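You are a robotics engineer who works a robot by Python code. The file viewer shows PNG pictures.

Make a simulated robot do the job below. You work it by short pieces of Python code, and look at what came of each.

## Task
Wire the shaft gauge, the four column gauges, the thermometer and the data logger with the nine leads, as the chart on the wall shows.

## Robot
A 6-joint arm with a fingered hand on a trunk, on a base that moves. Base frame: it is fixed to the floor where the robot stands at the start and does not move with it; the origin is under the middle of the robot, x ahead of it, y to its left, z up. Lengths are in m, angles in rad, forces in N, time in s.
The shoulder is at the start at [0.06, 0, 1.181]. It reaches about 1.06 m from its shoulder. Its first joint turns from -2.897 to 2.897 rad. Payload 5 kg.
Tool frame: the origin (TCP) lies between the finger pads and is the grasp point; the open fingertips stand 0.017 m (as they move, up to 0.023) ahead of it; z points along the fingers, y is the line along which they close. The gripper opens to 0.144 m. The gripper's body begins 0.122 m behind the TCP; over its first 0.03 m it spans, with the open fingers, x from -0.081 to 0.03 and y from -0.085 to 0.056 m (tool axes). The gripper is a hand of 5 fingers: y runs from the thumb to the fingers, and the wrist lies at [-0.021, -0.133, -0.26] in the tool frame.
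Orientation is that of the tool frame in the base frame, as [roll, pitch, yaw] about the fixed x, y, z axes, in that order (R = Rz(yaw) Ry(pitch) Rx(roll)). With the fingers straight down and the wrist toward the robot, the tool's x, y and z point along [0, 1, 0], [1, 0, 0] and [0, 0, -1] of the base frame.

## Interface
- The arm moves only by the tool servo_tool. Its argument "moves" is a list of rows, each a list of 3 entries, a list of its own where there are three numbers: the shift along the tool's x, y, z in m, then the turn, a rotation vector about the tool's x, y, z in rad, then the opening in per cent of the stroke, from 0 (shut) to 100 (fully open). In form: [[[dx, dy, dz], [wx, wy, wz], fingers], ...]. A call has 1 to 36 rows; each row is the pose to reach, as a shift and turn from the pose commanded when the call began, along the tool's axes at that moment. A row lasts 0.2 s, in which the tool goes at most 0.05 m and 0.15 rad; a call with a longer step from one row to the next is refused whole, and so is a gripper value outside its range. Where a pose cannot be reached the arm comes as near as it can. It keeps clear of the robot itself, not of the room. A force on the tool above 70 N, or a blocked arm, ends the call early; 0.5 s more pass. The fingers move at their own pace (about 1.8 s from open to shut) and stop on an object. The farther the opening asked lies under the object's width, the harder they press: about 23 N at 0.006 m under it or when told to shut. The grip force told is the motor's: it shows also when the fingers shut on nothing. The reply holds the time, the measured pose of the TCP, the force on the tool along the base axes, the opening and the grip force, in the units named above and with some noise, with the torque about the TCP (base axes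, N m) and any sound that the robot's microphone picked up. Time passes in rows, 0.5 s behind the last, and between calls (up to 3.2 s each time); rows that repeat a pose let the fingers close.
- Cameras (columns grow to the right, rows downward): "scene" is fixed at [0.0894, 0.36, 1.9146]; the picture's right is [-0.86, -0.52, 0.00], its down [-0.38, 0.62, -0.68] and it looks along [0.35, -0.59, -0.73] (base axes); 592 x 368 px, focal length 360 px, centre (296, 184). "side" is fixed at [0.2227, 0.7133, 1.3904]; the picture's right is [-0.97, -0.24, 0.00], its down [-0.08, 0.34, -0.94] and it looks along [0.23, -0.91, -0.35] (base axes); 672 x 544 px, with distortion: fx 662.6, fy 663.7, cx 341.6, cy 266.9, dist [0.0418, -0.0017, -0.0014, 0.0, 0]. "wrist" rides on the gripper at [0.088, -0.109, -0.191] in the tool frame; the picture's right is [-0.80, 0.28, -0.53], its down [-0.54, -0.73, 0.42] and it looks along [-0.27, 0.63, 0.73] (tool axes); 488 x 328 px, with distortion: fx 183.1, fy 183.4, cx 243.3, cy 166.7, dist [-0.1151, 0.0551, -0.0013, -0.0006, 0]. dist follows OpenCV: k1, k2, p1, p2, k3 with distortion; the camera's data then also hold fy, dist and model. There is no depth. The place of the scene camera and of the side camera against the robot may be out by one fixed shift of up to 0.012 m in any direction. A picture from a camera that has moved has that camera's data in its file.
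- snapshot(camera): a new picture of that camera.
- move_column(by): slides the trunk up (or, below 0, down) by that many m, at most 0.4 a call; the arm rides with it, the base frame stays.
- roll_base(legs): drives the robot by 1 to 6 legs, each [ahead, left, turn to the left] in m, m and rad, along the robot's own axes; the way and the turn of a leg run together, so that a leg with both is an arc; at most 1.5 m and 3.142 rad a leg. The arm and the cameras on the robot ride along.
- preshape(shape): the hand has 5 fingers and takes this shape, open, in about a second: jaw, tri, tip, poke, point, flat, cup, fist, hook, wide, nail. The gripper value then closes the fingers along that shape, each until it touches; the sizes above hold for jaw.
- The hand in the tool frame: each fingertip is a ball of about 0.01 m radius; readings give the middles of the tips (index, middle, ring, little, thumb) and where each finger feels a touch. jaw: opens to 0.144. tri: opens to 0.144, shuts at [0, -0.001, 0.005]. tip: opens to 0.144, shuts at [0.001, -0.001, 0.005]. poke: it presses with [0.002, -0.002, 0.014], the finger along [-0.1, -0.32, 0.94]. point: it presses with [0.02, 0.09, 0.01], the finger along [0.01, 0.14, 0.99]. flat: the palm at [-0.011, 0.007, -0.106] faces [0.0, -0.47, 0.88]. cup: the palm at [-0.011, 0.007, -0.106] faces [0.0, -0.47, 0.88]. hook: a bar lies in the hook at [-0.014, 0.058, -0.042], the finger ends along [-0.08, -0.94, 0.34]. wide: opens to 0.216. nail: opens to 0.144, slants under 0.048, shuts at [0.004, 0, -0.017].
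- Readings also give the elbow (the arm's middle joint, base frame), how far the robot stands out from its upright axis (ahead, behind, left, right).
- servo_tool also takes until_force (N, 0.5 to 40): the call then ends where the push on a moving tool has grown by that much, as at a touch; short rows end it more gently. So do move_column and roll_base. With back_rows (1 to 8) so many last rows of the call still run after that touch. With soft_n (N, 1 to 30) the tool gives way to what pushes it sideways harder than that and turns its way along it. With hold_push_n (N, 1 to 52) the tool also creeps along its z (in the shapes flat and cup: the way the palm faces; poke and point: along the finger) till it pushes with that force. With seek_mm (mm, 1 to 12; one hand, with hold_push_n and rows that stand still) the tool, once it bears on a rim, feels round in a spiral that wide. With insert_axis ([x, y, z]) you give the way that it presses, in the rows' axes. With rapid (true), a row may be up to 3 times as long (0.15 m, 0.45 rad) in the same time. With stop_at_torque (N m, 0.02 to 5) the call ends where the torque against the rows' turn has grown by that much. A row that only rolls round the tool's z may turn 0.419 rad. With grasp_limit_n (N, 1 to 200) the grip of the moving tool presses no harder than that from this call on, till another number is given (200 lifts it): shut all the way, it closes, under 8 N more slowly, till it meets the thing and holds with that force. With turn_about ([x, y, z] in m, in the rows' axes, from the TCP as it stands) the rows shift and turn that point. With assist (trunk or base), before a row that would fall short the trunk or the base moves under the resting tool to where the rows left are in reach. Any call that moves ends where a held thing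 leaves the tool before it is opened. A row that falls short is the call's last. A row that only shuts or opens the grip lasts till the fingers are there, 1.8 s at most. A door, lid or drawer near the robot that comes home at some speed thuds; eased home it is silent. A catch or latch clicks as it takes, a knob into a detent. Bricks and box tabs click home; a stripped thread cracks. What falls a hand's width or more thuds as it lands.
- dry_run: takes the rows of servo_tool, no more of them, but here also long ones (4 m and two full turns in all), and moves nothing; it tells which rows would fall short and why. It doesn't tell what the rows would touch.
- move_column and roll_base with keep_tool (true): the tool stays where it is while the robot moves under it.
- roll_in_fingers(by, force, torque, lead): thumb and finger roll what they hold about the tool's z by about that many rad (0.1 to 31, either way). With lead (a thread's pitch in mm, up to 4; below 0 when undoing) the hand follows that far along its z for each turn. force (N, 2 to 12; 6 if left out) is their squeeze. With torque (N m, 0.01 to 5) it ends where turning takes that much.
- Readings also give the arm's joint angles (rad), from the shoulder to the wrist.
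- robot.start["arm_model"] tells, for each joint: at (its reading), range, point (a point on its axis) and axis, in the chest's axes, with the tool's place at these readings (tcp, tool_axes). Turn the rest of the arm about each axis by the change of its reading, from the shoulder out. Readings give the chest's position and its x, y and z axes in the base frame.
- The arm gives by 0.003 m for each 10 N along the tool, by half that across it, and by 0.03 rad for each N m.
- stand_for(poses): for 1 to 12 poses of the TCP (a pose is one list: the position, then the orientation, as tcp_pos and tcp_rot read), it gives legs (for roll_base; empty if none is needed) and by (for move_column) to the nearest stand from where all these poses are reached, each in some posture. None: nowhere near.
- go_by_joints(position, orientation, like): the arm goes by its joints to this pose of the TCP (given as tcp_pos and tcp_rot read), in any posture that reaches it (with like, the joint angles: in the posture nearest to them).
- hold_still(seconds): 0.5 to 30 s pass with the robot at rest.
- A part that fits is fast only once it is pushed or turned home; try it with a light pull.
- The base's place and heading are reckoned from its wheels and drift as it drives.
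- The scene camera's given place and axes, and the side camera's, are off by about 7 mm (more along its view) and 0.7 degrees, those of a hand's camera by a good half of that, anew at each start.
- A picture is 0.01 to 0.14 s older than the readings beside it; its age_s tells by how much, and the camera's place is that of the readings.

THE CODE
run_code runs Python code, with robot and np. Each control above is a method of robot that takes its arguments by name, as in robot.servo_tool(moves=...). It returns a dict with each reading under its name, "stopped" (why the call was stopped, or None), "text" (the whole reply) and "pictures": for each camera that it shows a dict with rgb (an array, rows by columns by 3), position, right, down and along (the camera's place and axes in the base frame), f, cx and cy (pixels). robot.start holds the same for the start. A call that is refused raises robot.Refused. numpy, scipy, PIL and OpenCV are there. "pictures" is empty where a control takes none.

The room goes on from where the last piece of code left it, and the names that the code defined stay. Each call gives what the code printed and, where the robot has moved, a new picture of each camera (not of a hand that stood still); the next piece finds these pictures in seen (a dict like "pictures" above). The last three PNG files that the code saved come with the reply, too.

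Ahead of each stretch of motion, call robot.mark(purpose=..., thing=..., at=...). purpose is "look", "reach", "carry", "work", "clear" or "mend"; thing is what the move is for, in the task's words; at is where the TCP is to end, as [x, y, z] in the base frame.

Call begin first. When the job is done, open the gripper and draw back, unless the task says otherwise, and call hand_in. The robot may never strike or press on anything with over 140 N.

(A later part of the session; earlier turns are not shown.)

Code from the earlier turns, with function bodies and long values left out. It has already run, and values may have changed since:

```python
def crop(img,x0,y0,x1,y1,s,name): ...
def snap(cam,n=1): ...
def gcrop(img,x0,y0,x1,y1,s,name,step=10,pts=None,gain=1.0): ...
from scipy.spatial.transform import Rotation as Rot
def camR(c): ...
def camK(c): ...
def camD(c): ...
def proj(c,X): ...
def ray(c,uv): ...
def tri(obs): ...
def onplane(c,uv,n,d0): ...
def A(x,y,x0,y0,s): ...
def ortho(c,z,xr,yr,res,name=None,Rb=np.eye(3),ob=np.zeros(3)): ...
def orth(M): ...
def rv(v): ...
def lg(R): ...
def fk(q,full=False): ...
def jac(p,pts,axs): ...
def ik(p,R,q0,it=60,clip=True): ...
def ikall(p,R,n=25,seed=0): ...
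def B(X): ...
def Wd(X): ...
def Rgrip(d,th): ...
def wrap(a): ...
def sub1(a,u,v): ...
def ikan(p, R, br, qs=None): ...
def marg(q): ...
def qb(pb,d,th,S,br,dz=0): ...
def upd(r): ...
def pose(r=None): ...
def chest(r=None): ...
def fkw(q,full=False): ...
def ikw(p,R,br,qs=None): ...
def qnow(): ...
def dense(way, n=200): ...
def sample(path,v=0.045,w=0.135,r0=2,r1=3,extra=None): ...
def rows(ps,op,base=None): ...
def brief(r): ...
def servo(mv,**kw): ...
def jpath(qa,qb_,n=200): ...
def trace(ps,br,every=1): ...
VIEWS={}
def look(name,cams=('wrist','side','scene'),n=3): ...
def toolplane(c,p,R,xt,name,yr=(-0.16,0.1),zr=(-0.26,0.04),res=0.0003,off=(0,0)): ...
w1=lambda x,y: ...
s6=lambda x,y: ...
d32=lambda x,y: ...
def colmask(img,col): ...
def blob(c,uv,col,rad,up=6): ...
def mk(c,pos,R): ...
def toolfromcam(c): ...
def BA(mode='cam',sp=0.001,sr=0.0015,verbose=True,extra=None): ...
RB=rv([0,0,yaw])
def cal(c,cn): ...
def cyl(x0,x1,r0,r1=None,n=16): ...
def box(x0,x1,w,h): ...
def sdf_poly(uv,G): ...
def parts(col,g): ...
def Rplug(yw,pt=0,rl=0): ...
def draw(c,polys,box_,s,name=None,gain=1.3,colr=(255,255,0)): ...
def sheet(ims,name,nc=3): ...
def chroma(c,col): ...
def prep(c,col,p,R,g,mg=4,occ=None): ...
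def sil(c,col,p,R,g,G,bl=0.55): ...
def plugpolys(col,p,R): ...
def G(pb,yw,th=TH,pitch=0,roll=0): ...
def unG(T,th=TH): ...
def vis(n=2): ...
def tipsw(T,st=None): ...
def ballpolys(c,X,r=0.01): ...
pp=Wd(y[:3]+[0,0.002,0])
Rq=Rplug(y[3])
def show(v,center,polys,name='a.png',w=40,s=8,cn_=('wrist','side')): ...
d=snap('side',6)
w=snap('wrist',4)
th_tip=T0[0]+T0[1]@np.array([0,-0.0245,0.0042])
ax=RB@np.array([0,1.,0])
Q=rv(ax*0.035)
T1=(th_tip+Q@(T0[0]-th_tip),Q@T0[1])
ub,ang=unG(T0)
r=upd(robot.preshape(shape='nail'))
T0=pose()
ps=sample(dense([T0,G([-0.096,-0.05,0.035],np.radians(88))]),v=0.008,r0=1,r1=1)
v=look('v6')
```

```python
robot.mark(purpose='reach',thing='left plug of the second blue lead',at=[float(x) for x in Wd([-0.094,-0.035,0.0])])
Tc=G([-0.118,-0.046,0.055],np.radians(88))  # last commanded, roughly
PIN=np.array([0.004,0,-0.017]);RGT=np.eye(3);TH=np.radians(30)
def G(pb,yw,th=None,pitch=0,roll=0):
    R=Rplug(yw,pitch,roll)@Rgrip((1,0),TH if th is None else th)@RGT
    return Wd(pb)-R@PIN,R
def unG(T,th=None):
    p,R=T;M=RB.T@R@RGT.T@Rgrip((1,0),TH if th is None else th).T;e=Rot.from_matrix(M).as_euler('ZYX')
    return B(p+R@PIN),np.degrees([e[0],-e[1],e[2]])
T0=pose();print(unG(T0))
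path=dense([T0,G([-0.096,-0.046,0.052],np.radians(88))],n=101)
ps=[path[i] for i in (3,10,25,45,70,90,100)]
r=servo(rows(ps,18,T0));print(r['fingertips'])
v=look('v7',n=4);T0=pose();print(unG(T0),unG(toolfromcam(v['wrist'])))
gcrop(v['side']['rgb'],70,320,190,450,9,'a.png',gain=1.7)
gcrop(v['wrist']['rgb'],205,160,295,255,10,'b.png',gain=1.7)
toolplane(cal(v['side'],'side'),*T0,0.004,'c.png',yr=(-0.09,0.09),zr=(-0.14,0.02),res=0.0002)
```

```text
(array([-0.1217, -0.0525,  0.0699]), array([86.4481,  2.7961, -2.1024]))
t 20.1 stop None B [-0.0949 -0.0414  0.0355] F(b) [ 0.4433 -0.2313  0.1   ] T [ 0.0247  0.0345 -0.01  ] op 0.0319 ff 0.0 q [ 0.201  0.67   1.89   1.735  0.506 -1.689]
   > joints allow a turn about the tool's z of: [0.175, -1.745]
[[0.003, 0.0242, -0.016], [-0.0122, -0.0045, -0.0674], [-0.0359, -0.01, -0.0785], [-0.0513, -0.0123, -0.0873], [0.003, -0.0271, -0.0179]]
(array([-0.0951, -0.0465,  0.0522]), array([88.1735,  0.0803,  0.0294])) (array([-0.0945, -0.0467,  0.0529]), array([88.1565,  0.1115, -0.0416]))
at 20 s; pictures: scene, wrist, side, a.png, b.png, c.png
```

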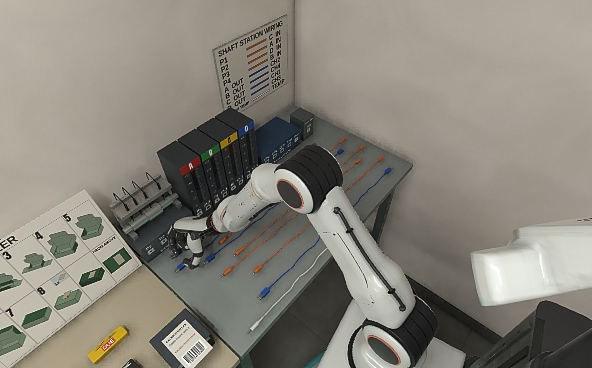

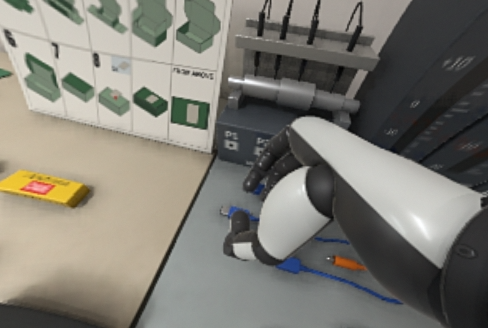

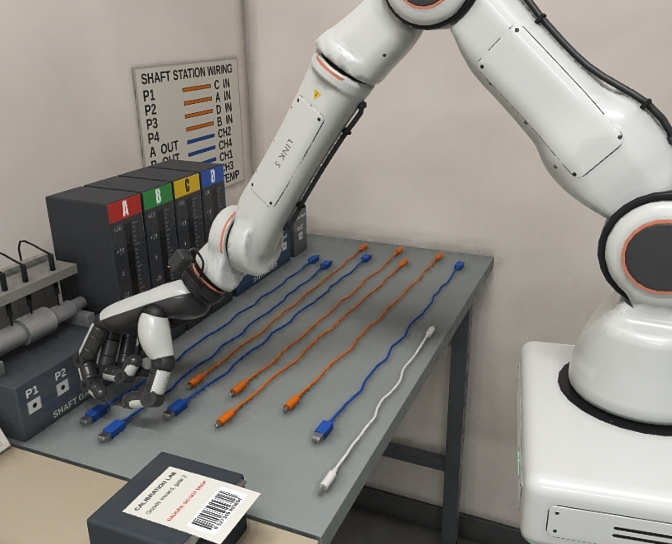

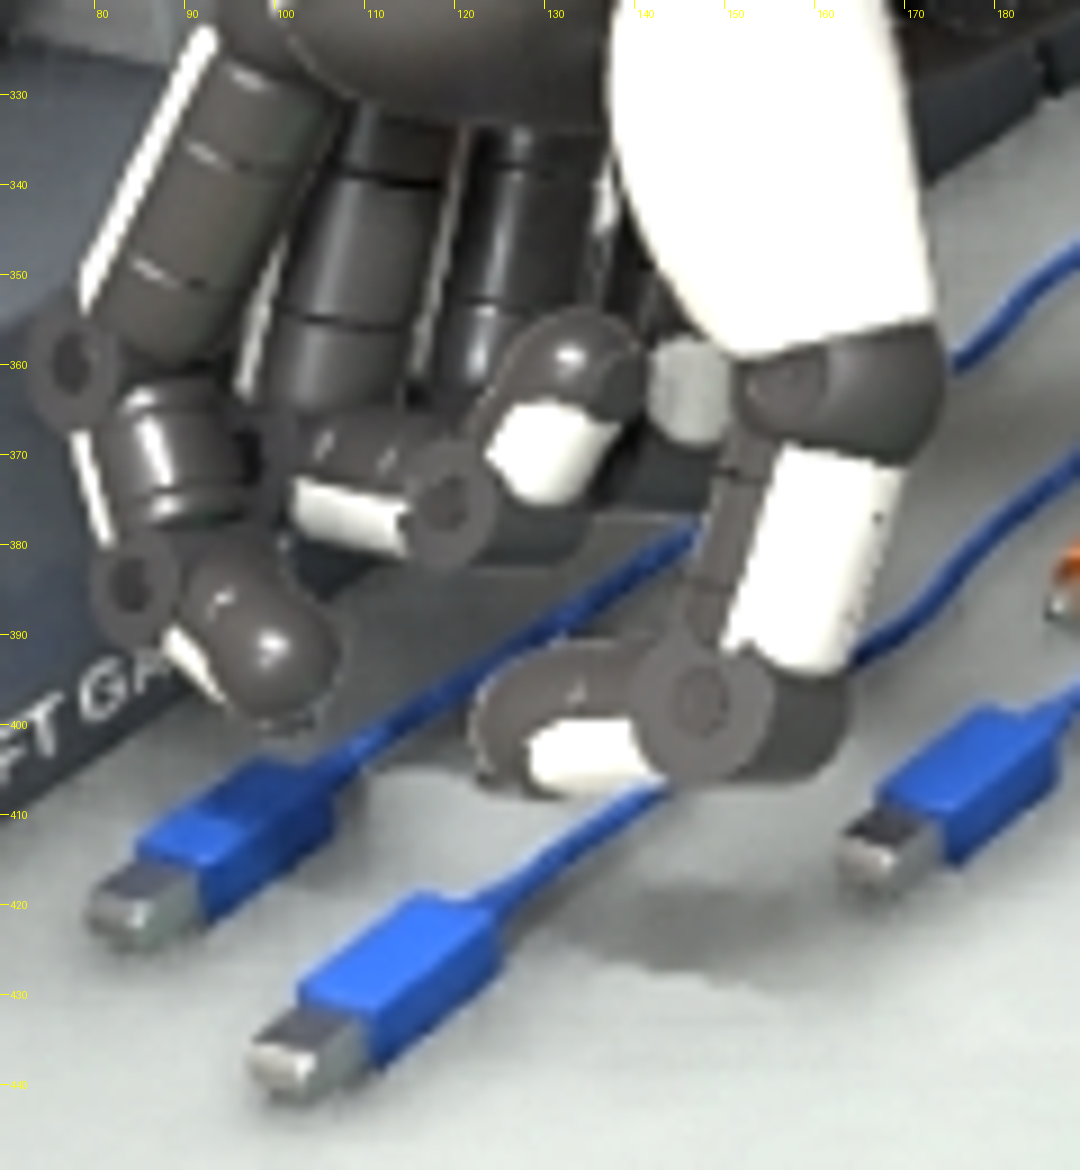

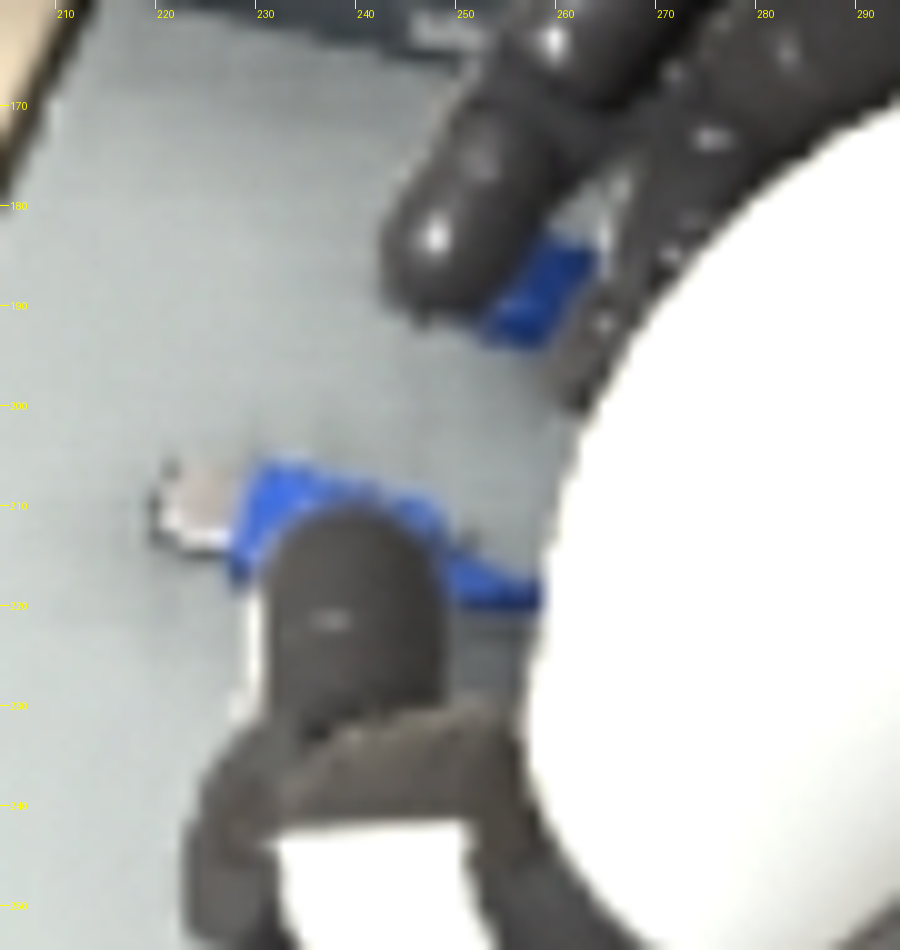

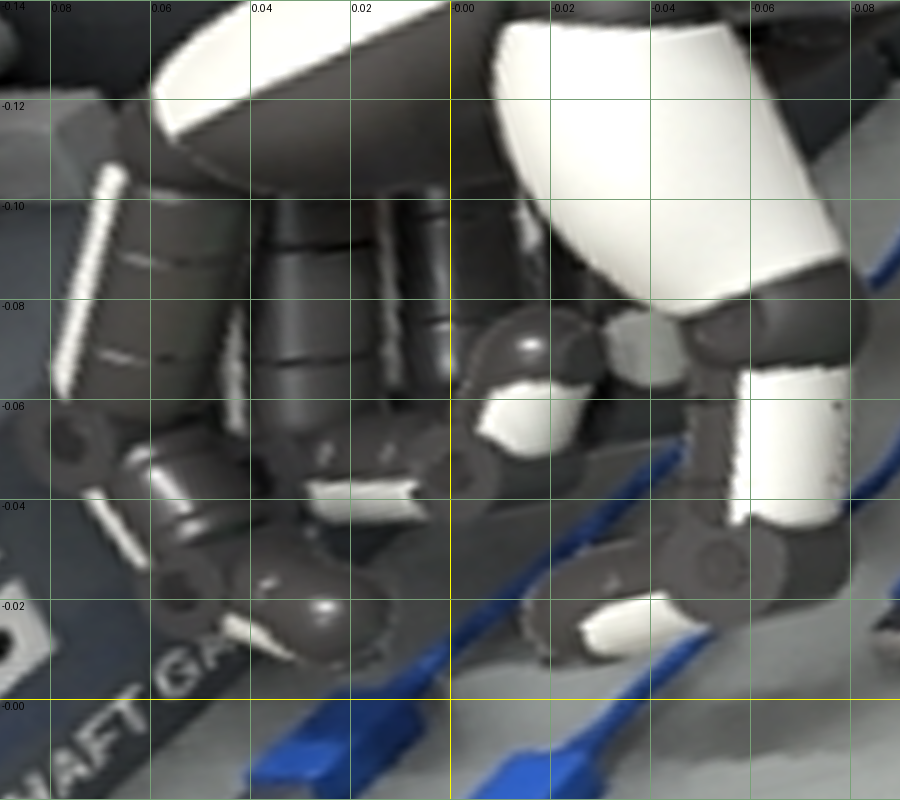

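```python
PIN=np.array([0.003,-0.001,-0.017])
T0=pose();print(unG(T0))
ps=[G([-0.094,-0.0455,z],np.radians(88)) for z in [0.047,0.042,0.037,0.032,0.027,0.023,0.02,0.018,0.016,0.0145,0.013,0.0115,0.010,0.0085,0.007,0.0055]]
r=servo(rows(ps,15,T0),until_force=3);print(r['fingertips'])
v=look('v8',n=3);T0=pose();print(unG(T0),unG(toolfromcam(v['wrist'])))
gcrop(v['side']['rgb'],70,370,170,460,11,'a.png',gain=1.7)
gcrop(v['wrist']['rgb'],205,160,295,255,10,'b.png',gain=1.7)
```

```text
(array([-0.0961, -0.0473,  0.0517]), array([88.1735,  0.0803,  0.0294]))
t 23.0 stop stopped in row 12: the force on the tool changed by as much as was asked; the commanded pose now lies on the row's line, as far along as the tool got B [-0.0921 -0.0392  0.0006] F(b) [-0.7393  0.1827  1.3   ] T [-0.0133 -0.0427  0.01  ] op 0.0215 ff 0.1 q [ 0.195  0.754  1.862  1.854  0.527 -1.829]
   > joints allow a turn about the tool's z of: [0.349, -1.745]
   > stopped in row 12: the force on the tool changed by as much as was asked; the commanded pose now lies on the row's line, as far along as the tool got
[[0.0031, 0.0207, -0.0158], [-0.0117, -0.0061, -0.0671], [-0.0352, -0.0099, -0.0786], [-0.0518, -0.0119, -0.0885], [0.0031, -0.0224, -0.0163]]
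(array([-0.0934, -0.0451,  0.0168]), array([88.2827,  0.138 , -0.2771])) (array([-0.0946, -0.0451,  0.0174]), array([88.3108, -0.0108, -0.1871]))
at 23 s; pictures: scene, wrist, side, a.png, b.png
```

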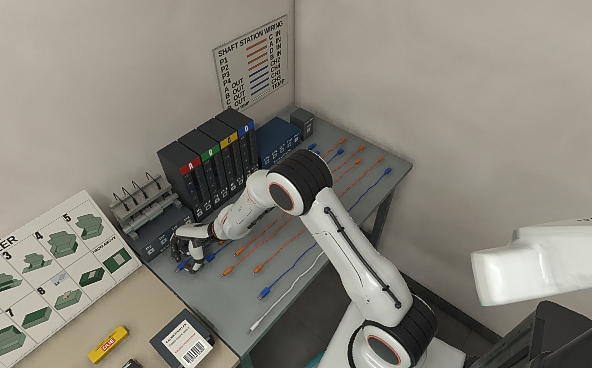

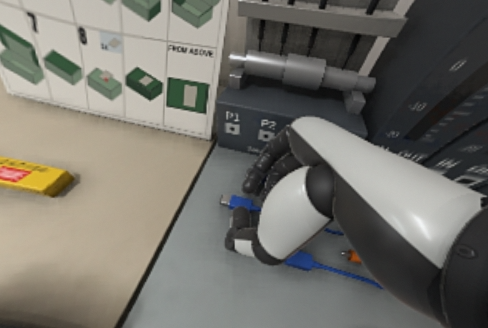

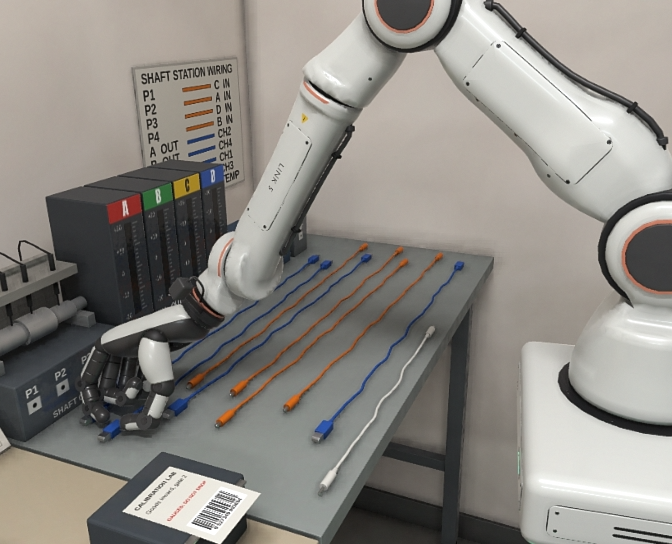

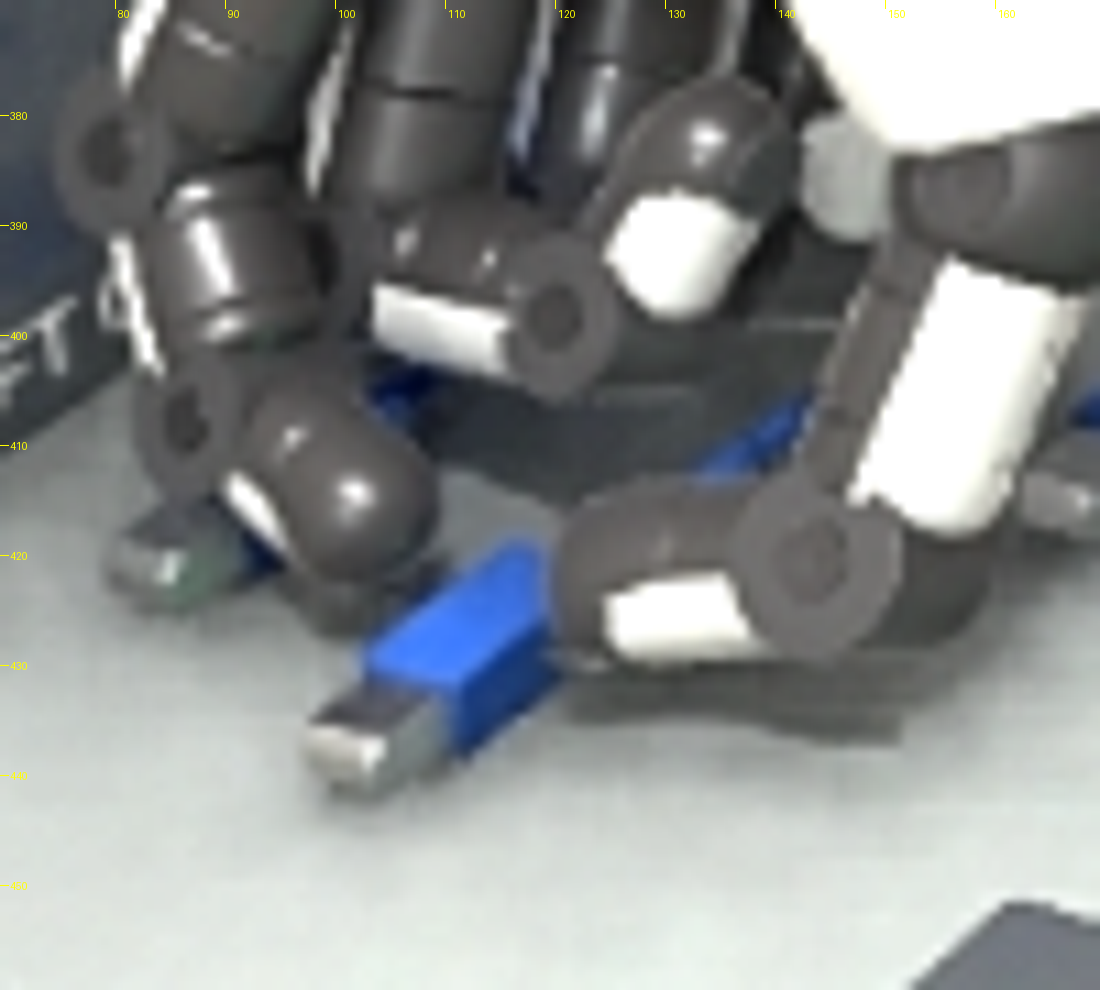

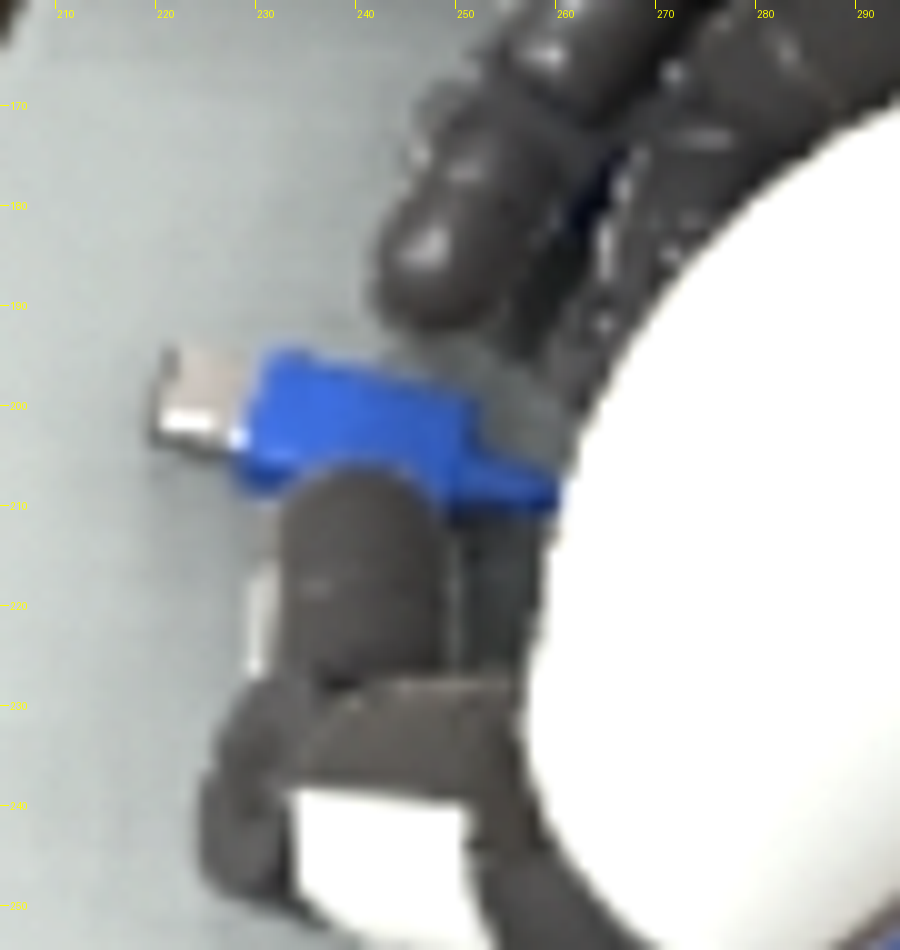

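```python
T0=pose();ub,ang=unG(T0)
ps=[G([ub[0]+du,ub[1],ub[2]+dz],np.radians(88.3)) for du,dz in [(-0.003,0.0005),(-0.007,0.0005),(-0.011,0),(-0.014,-0.0005),(-0.016,-0.0015),(-0.016,-0.003),(-0.016,-0.0045),(-0.016,-0.006),(-0.016,-0.0075),(-0.016,-0.009),(-0.016,-0.0105),(-0.016,-0.012)]]
r=servo(rows(ps,15,T0),until_force=3);print(r['fingertips'])
v=look('v9',n=3);T0=pose();print(unG(T0),unG(toolfromcam(v['wrist'])))
gcrop(v['side']['rgb'],70,370,180,460,10,'a.png',gain=1.7)
gcrop(v['wrist']['rgb'],205,160,295,255,10,'b.png',gain=1.7)
```

```text
t 25.8 stop stopped in row 11: the force on the tool changed by as much as was asked; the commanded pose now lies on the row's line, as far along as the tool got B [-0.1072 -0.0401 -0.0078] F(b) [0.0987 0.0162 0.2   ] T [ 0.0018  0.051  -0.01  ] op 0.0221 ff 0.0 q [ 0.195  0.74   1.911  1.908  0.536 -1.895]
   > touch: [-, -, -, -, [-0.0026, -0.0169, -0.0063]]
   > joints allow a turn about the tool's z of: [0.349, -1.745]
   > stopped in row 11: the force on the tool changed by as much as was asked; the commanded pose now lies on the row's line, as far along as the tool got
[[0.0041, 0.0227, -0.0154], [-0.0122, -0.0051, -0.067], [-0.0352, -0.0099, -0.0786], [-0.0518, -0.0119, -0.0885], [0.0029, -0.0224, -0.0178]]
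(array([-0.1083, -0.0459,  0.0085]), array([88.0875, -0.2633,  0.1787])) (array([-0.1092, -0.046 ,  0.0116]), array([88.1709, -0.1663,  0.0551]))
at 26 s; pictures: scene, wrist, side, a.png, b.png
```

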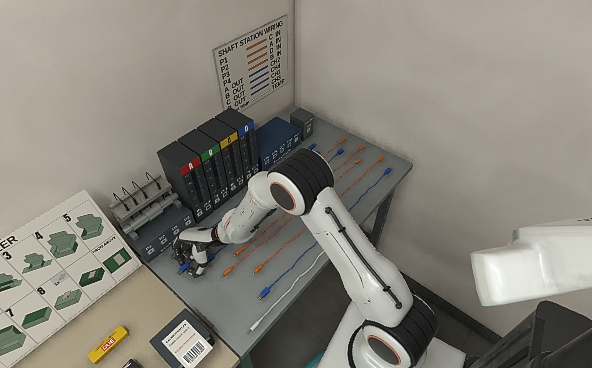

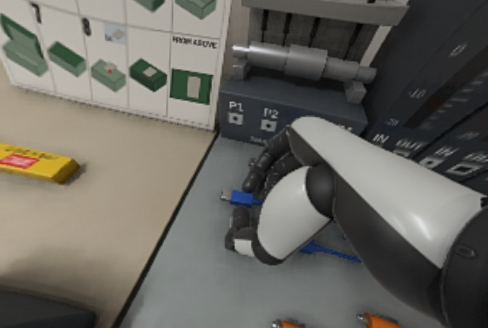

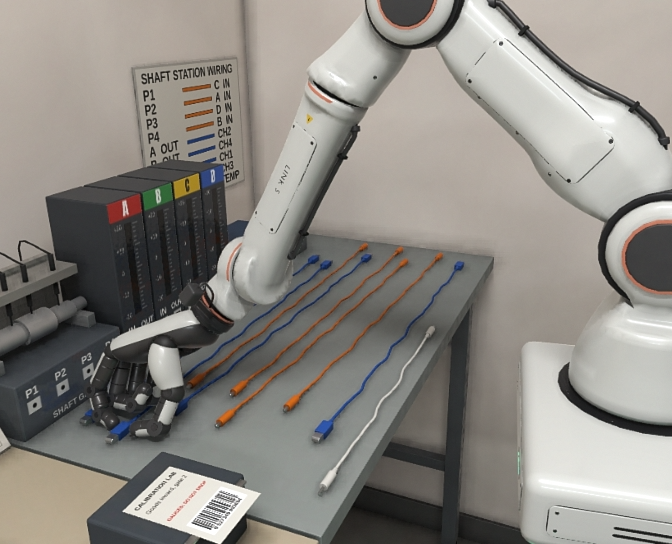

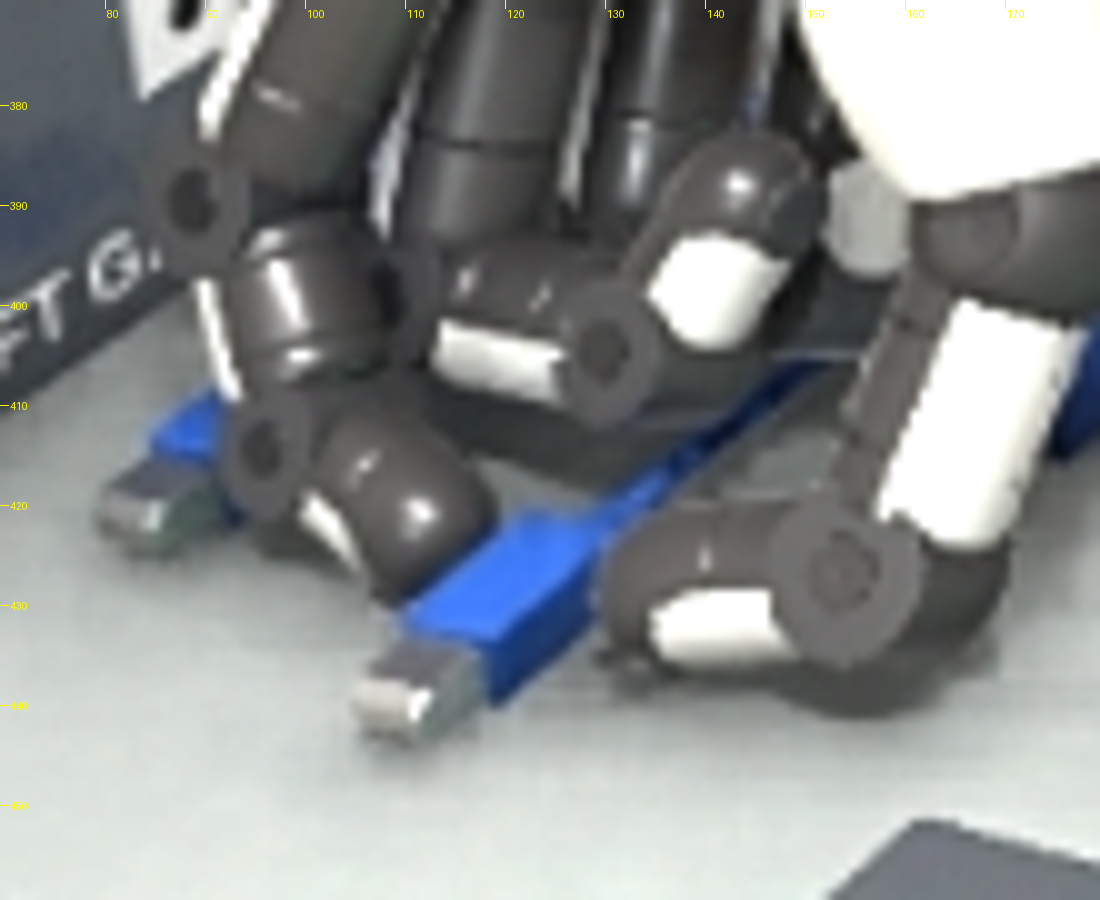

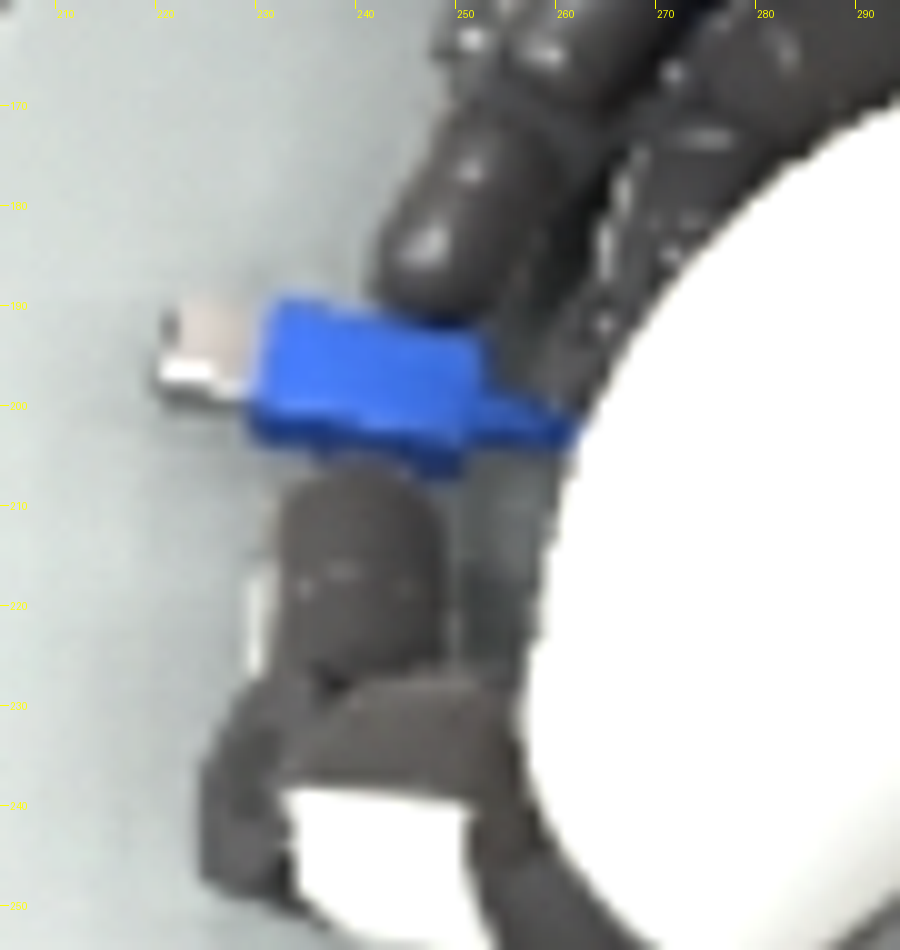

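```python
T0=pose();dn=[float(x) for x in T0[1].T@np.array([0,0,-1.])]
Z=[[0.,0.,0.],[0.,0.,0.]]
r=servo([Z+[0.]]*3,grasp_limit_n=6,hold_push_n=3,insert_axis=dn);print(r['fingertips'])
v=look('v10',n=3);T0=pose();print(unG(T0),unG(toolfromcam(v['wrist'])))
gcrop(v['side']['rgb'],70,370,180,460,10,'a.png',gain=1.7)
gcrop(v['wrist']['rgb'],205,160,295,255,10,'b.png',gain=1.7)
```

```text
t 27.9 stop None B [-0.1095 -0.0389 -0.0072] F(b) [-0.2991 -1.2651  2.8   ] T [ 0.0082  0.0115 -0.02  ] op 0.0122 ff 6.2 q [ 0.195  0.742  1.911  1.915  0.538 -1.902]
   > mean force: [-0.33, -0.34, 3.79]
   > touch: [[0.0023, 0.0092, -0.015], -, -, -, [0.0026, -0.0113, -0.0154]]
   > joints allow a turn about the tool's z of: [0.349, -1.745]
[[0.0037, 0.0162, -0.0161], [-0.0113, -0.0043, -0.0821], [-0.0344, -0.0072, -0.0925], [-0.0521, -0.0083, -0.0988], [0.0033, -0.0172, -0.0182]]
(array([-0.1107, -0.0447,  0.0091]), array([88.0875, -0.2635,  0.0792])) (array([-0.1104, -0.0456,  0.0103]), array([88.0961, -0.1152,  0.1862]))
at 28 s; pictures: scene, wrist, side, a.png, b.png
```

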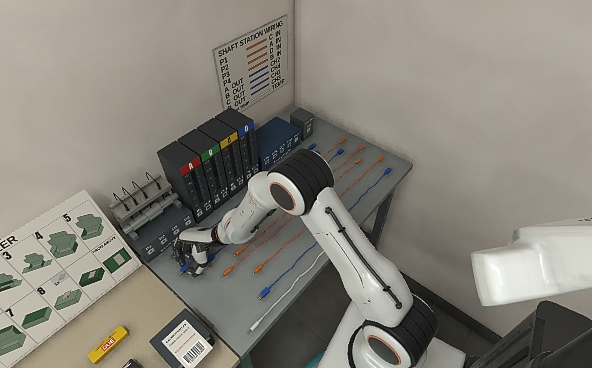

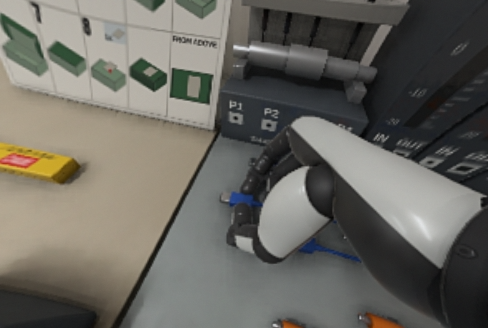

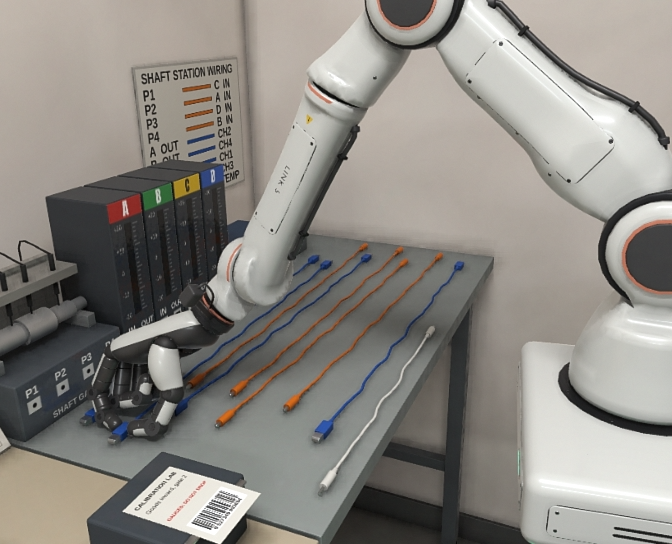

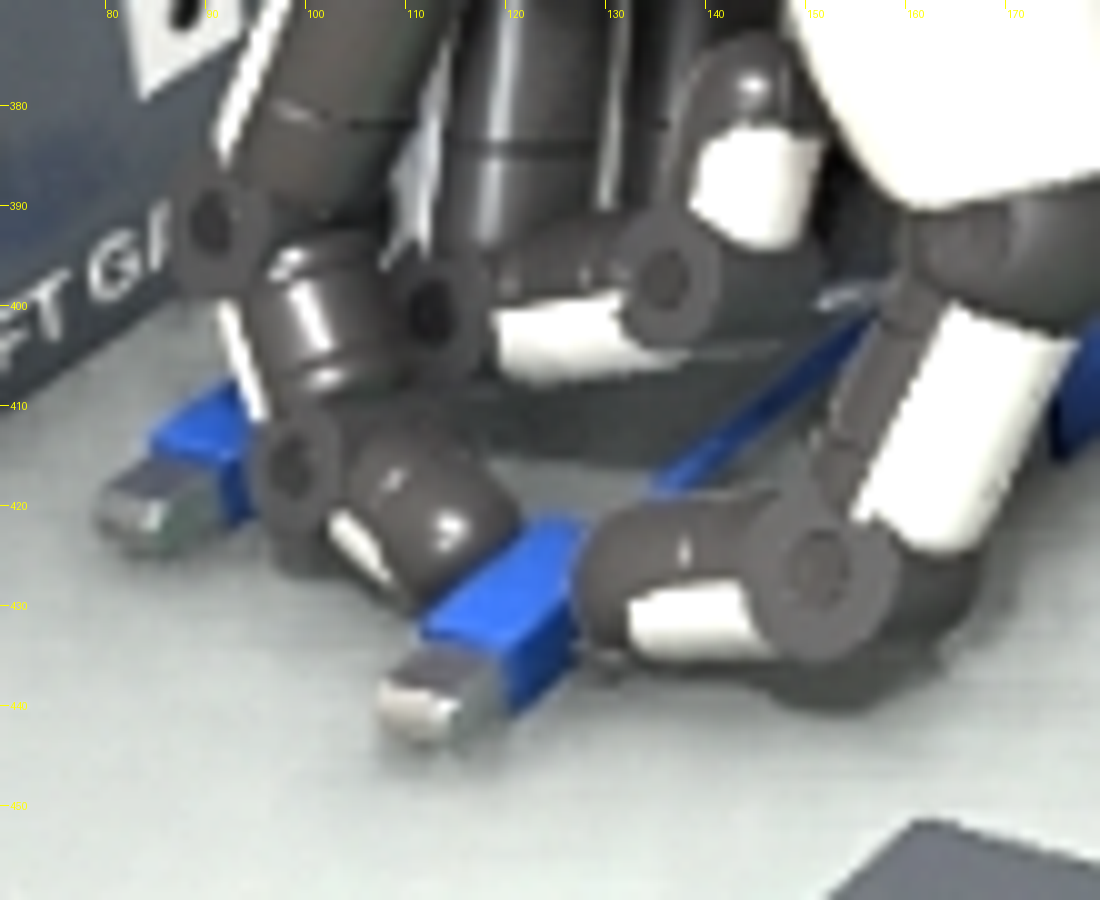

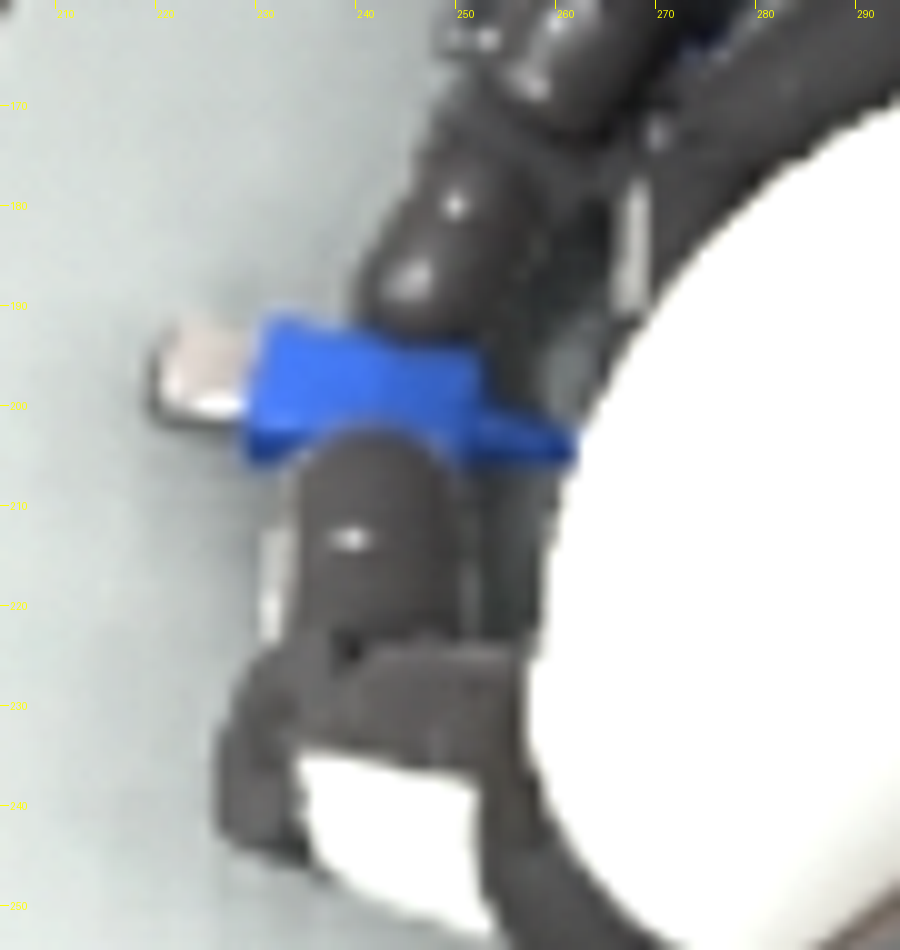

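```python
robot.mark(purpose='carry',thing='second blue lead, left plug to C OUT',at=[float(x) for x in G([-0.02,-0.3986,0.05],0)[0]])
T0=pose();ub,ang=unG(T0)
ps=[(T0[0]+[0,0,z],T0[1]) for z in [0,0.002,0.006,0.013,0.022,0.032,0.04,0.045]]
r=servo(rows(ps,0,T0),grasp_limit_n=15);print(r['fingertips'])
v=look('v11',n=3);T0=pose();print(unG(T0),unG(toolfromcam(v['wrist'])))
gcrop(v['side']['rgb'],70,345,180,445,10,'a.png',gain=1.7)
gcrop(v['wrist']['rgb'],205,160,295,255,10,'b.png',gain=1.7)
```

```text
t 29.9 stop None B [-0.1097 -0.0399  0.0366] F(b) [-0.3107  0.6584 -0.5   ] T [-0.0016  0.0099  0.02  ] op 0.0102 ff 7.0 q [ 0.195  0.639  1.941  1.78   0.503 -1.735]
   > touch: [[0.0038, 0.0079, -0.0156], -, -, -, [0.0043, -0.0079, -0.0174]]
   > joints allow a turn about the tool's z of: [0.175, -1.745]
[[0.0044, 0.0153, -0.0161], [-0.0115, -0.0037, -0.0821], [-0.0359, -0.0056, -0.0924], [-0.0529, -0.0077, -0.0998], [0.0033, -0.0172, -0.0182]]
(array([-0.1109, -0.0457,  0.0529]), array([88.0875, -0.2635,  0.0792])) (array([-0.1111, -0.0446,  0.0541]), array([88.1494, -0.2469,  0.1019]))
at 30 s; pictures: scene, wrist, side, a.png, b.png
```

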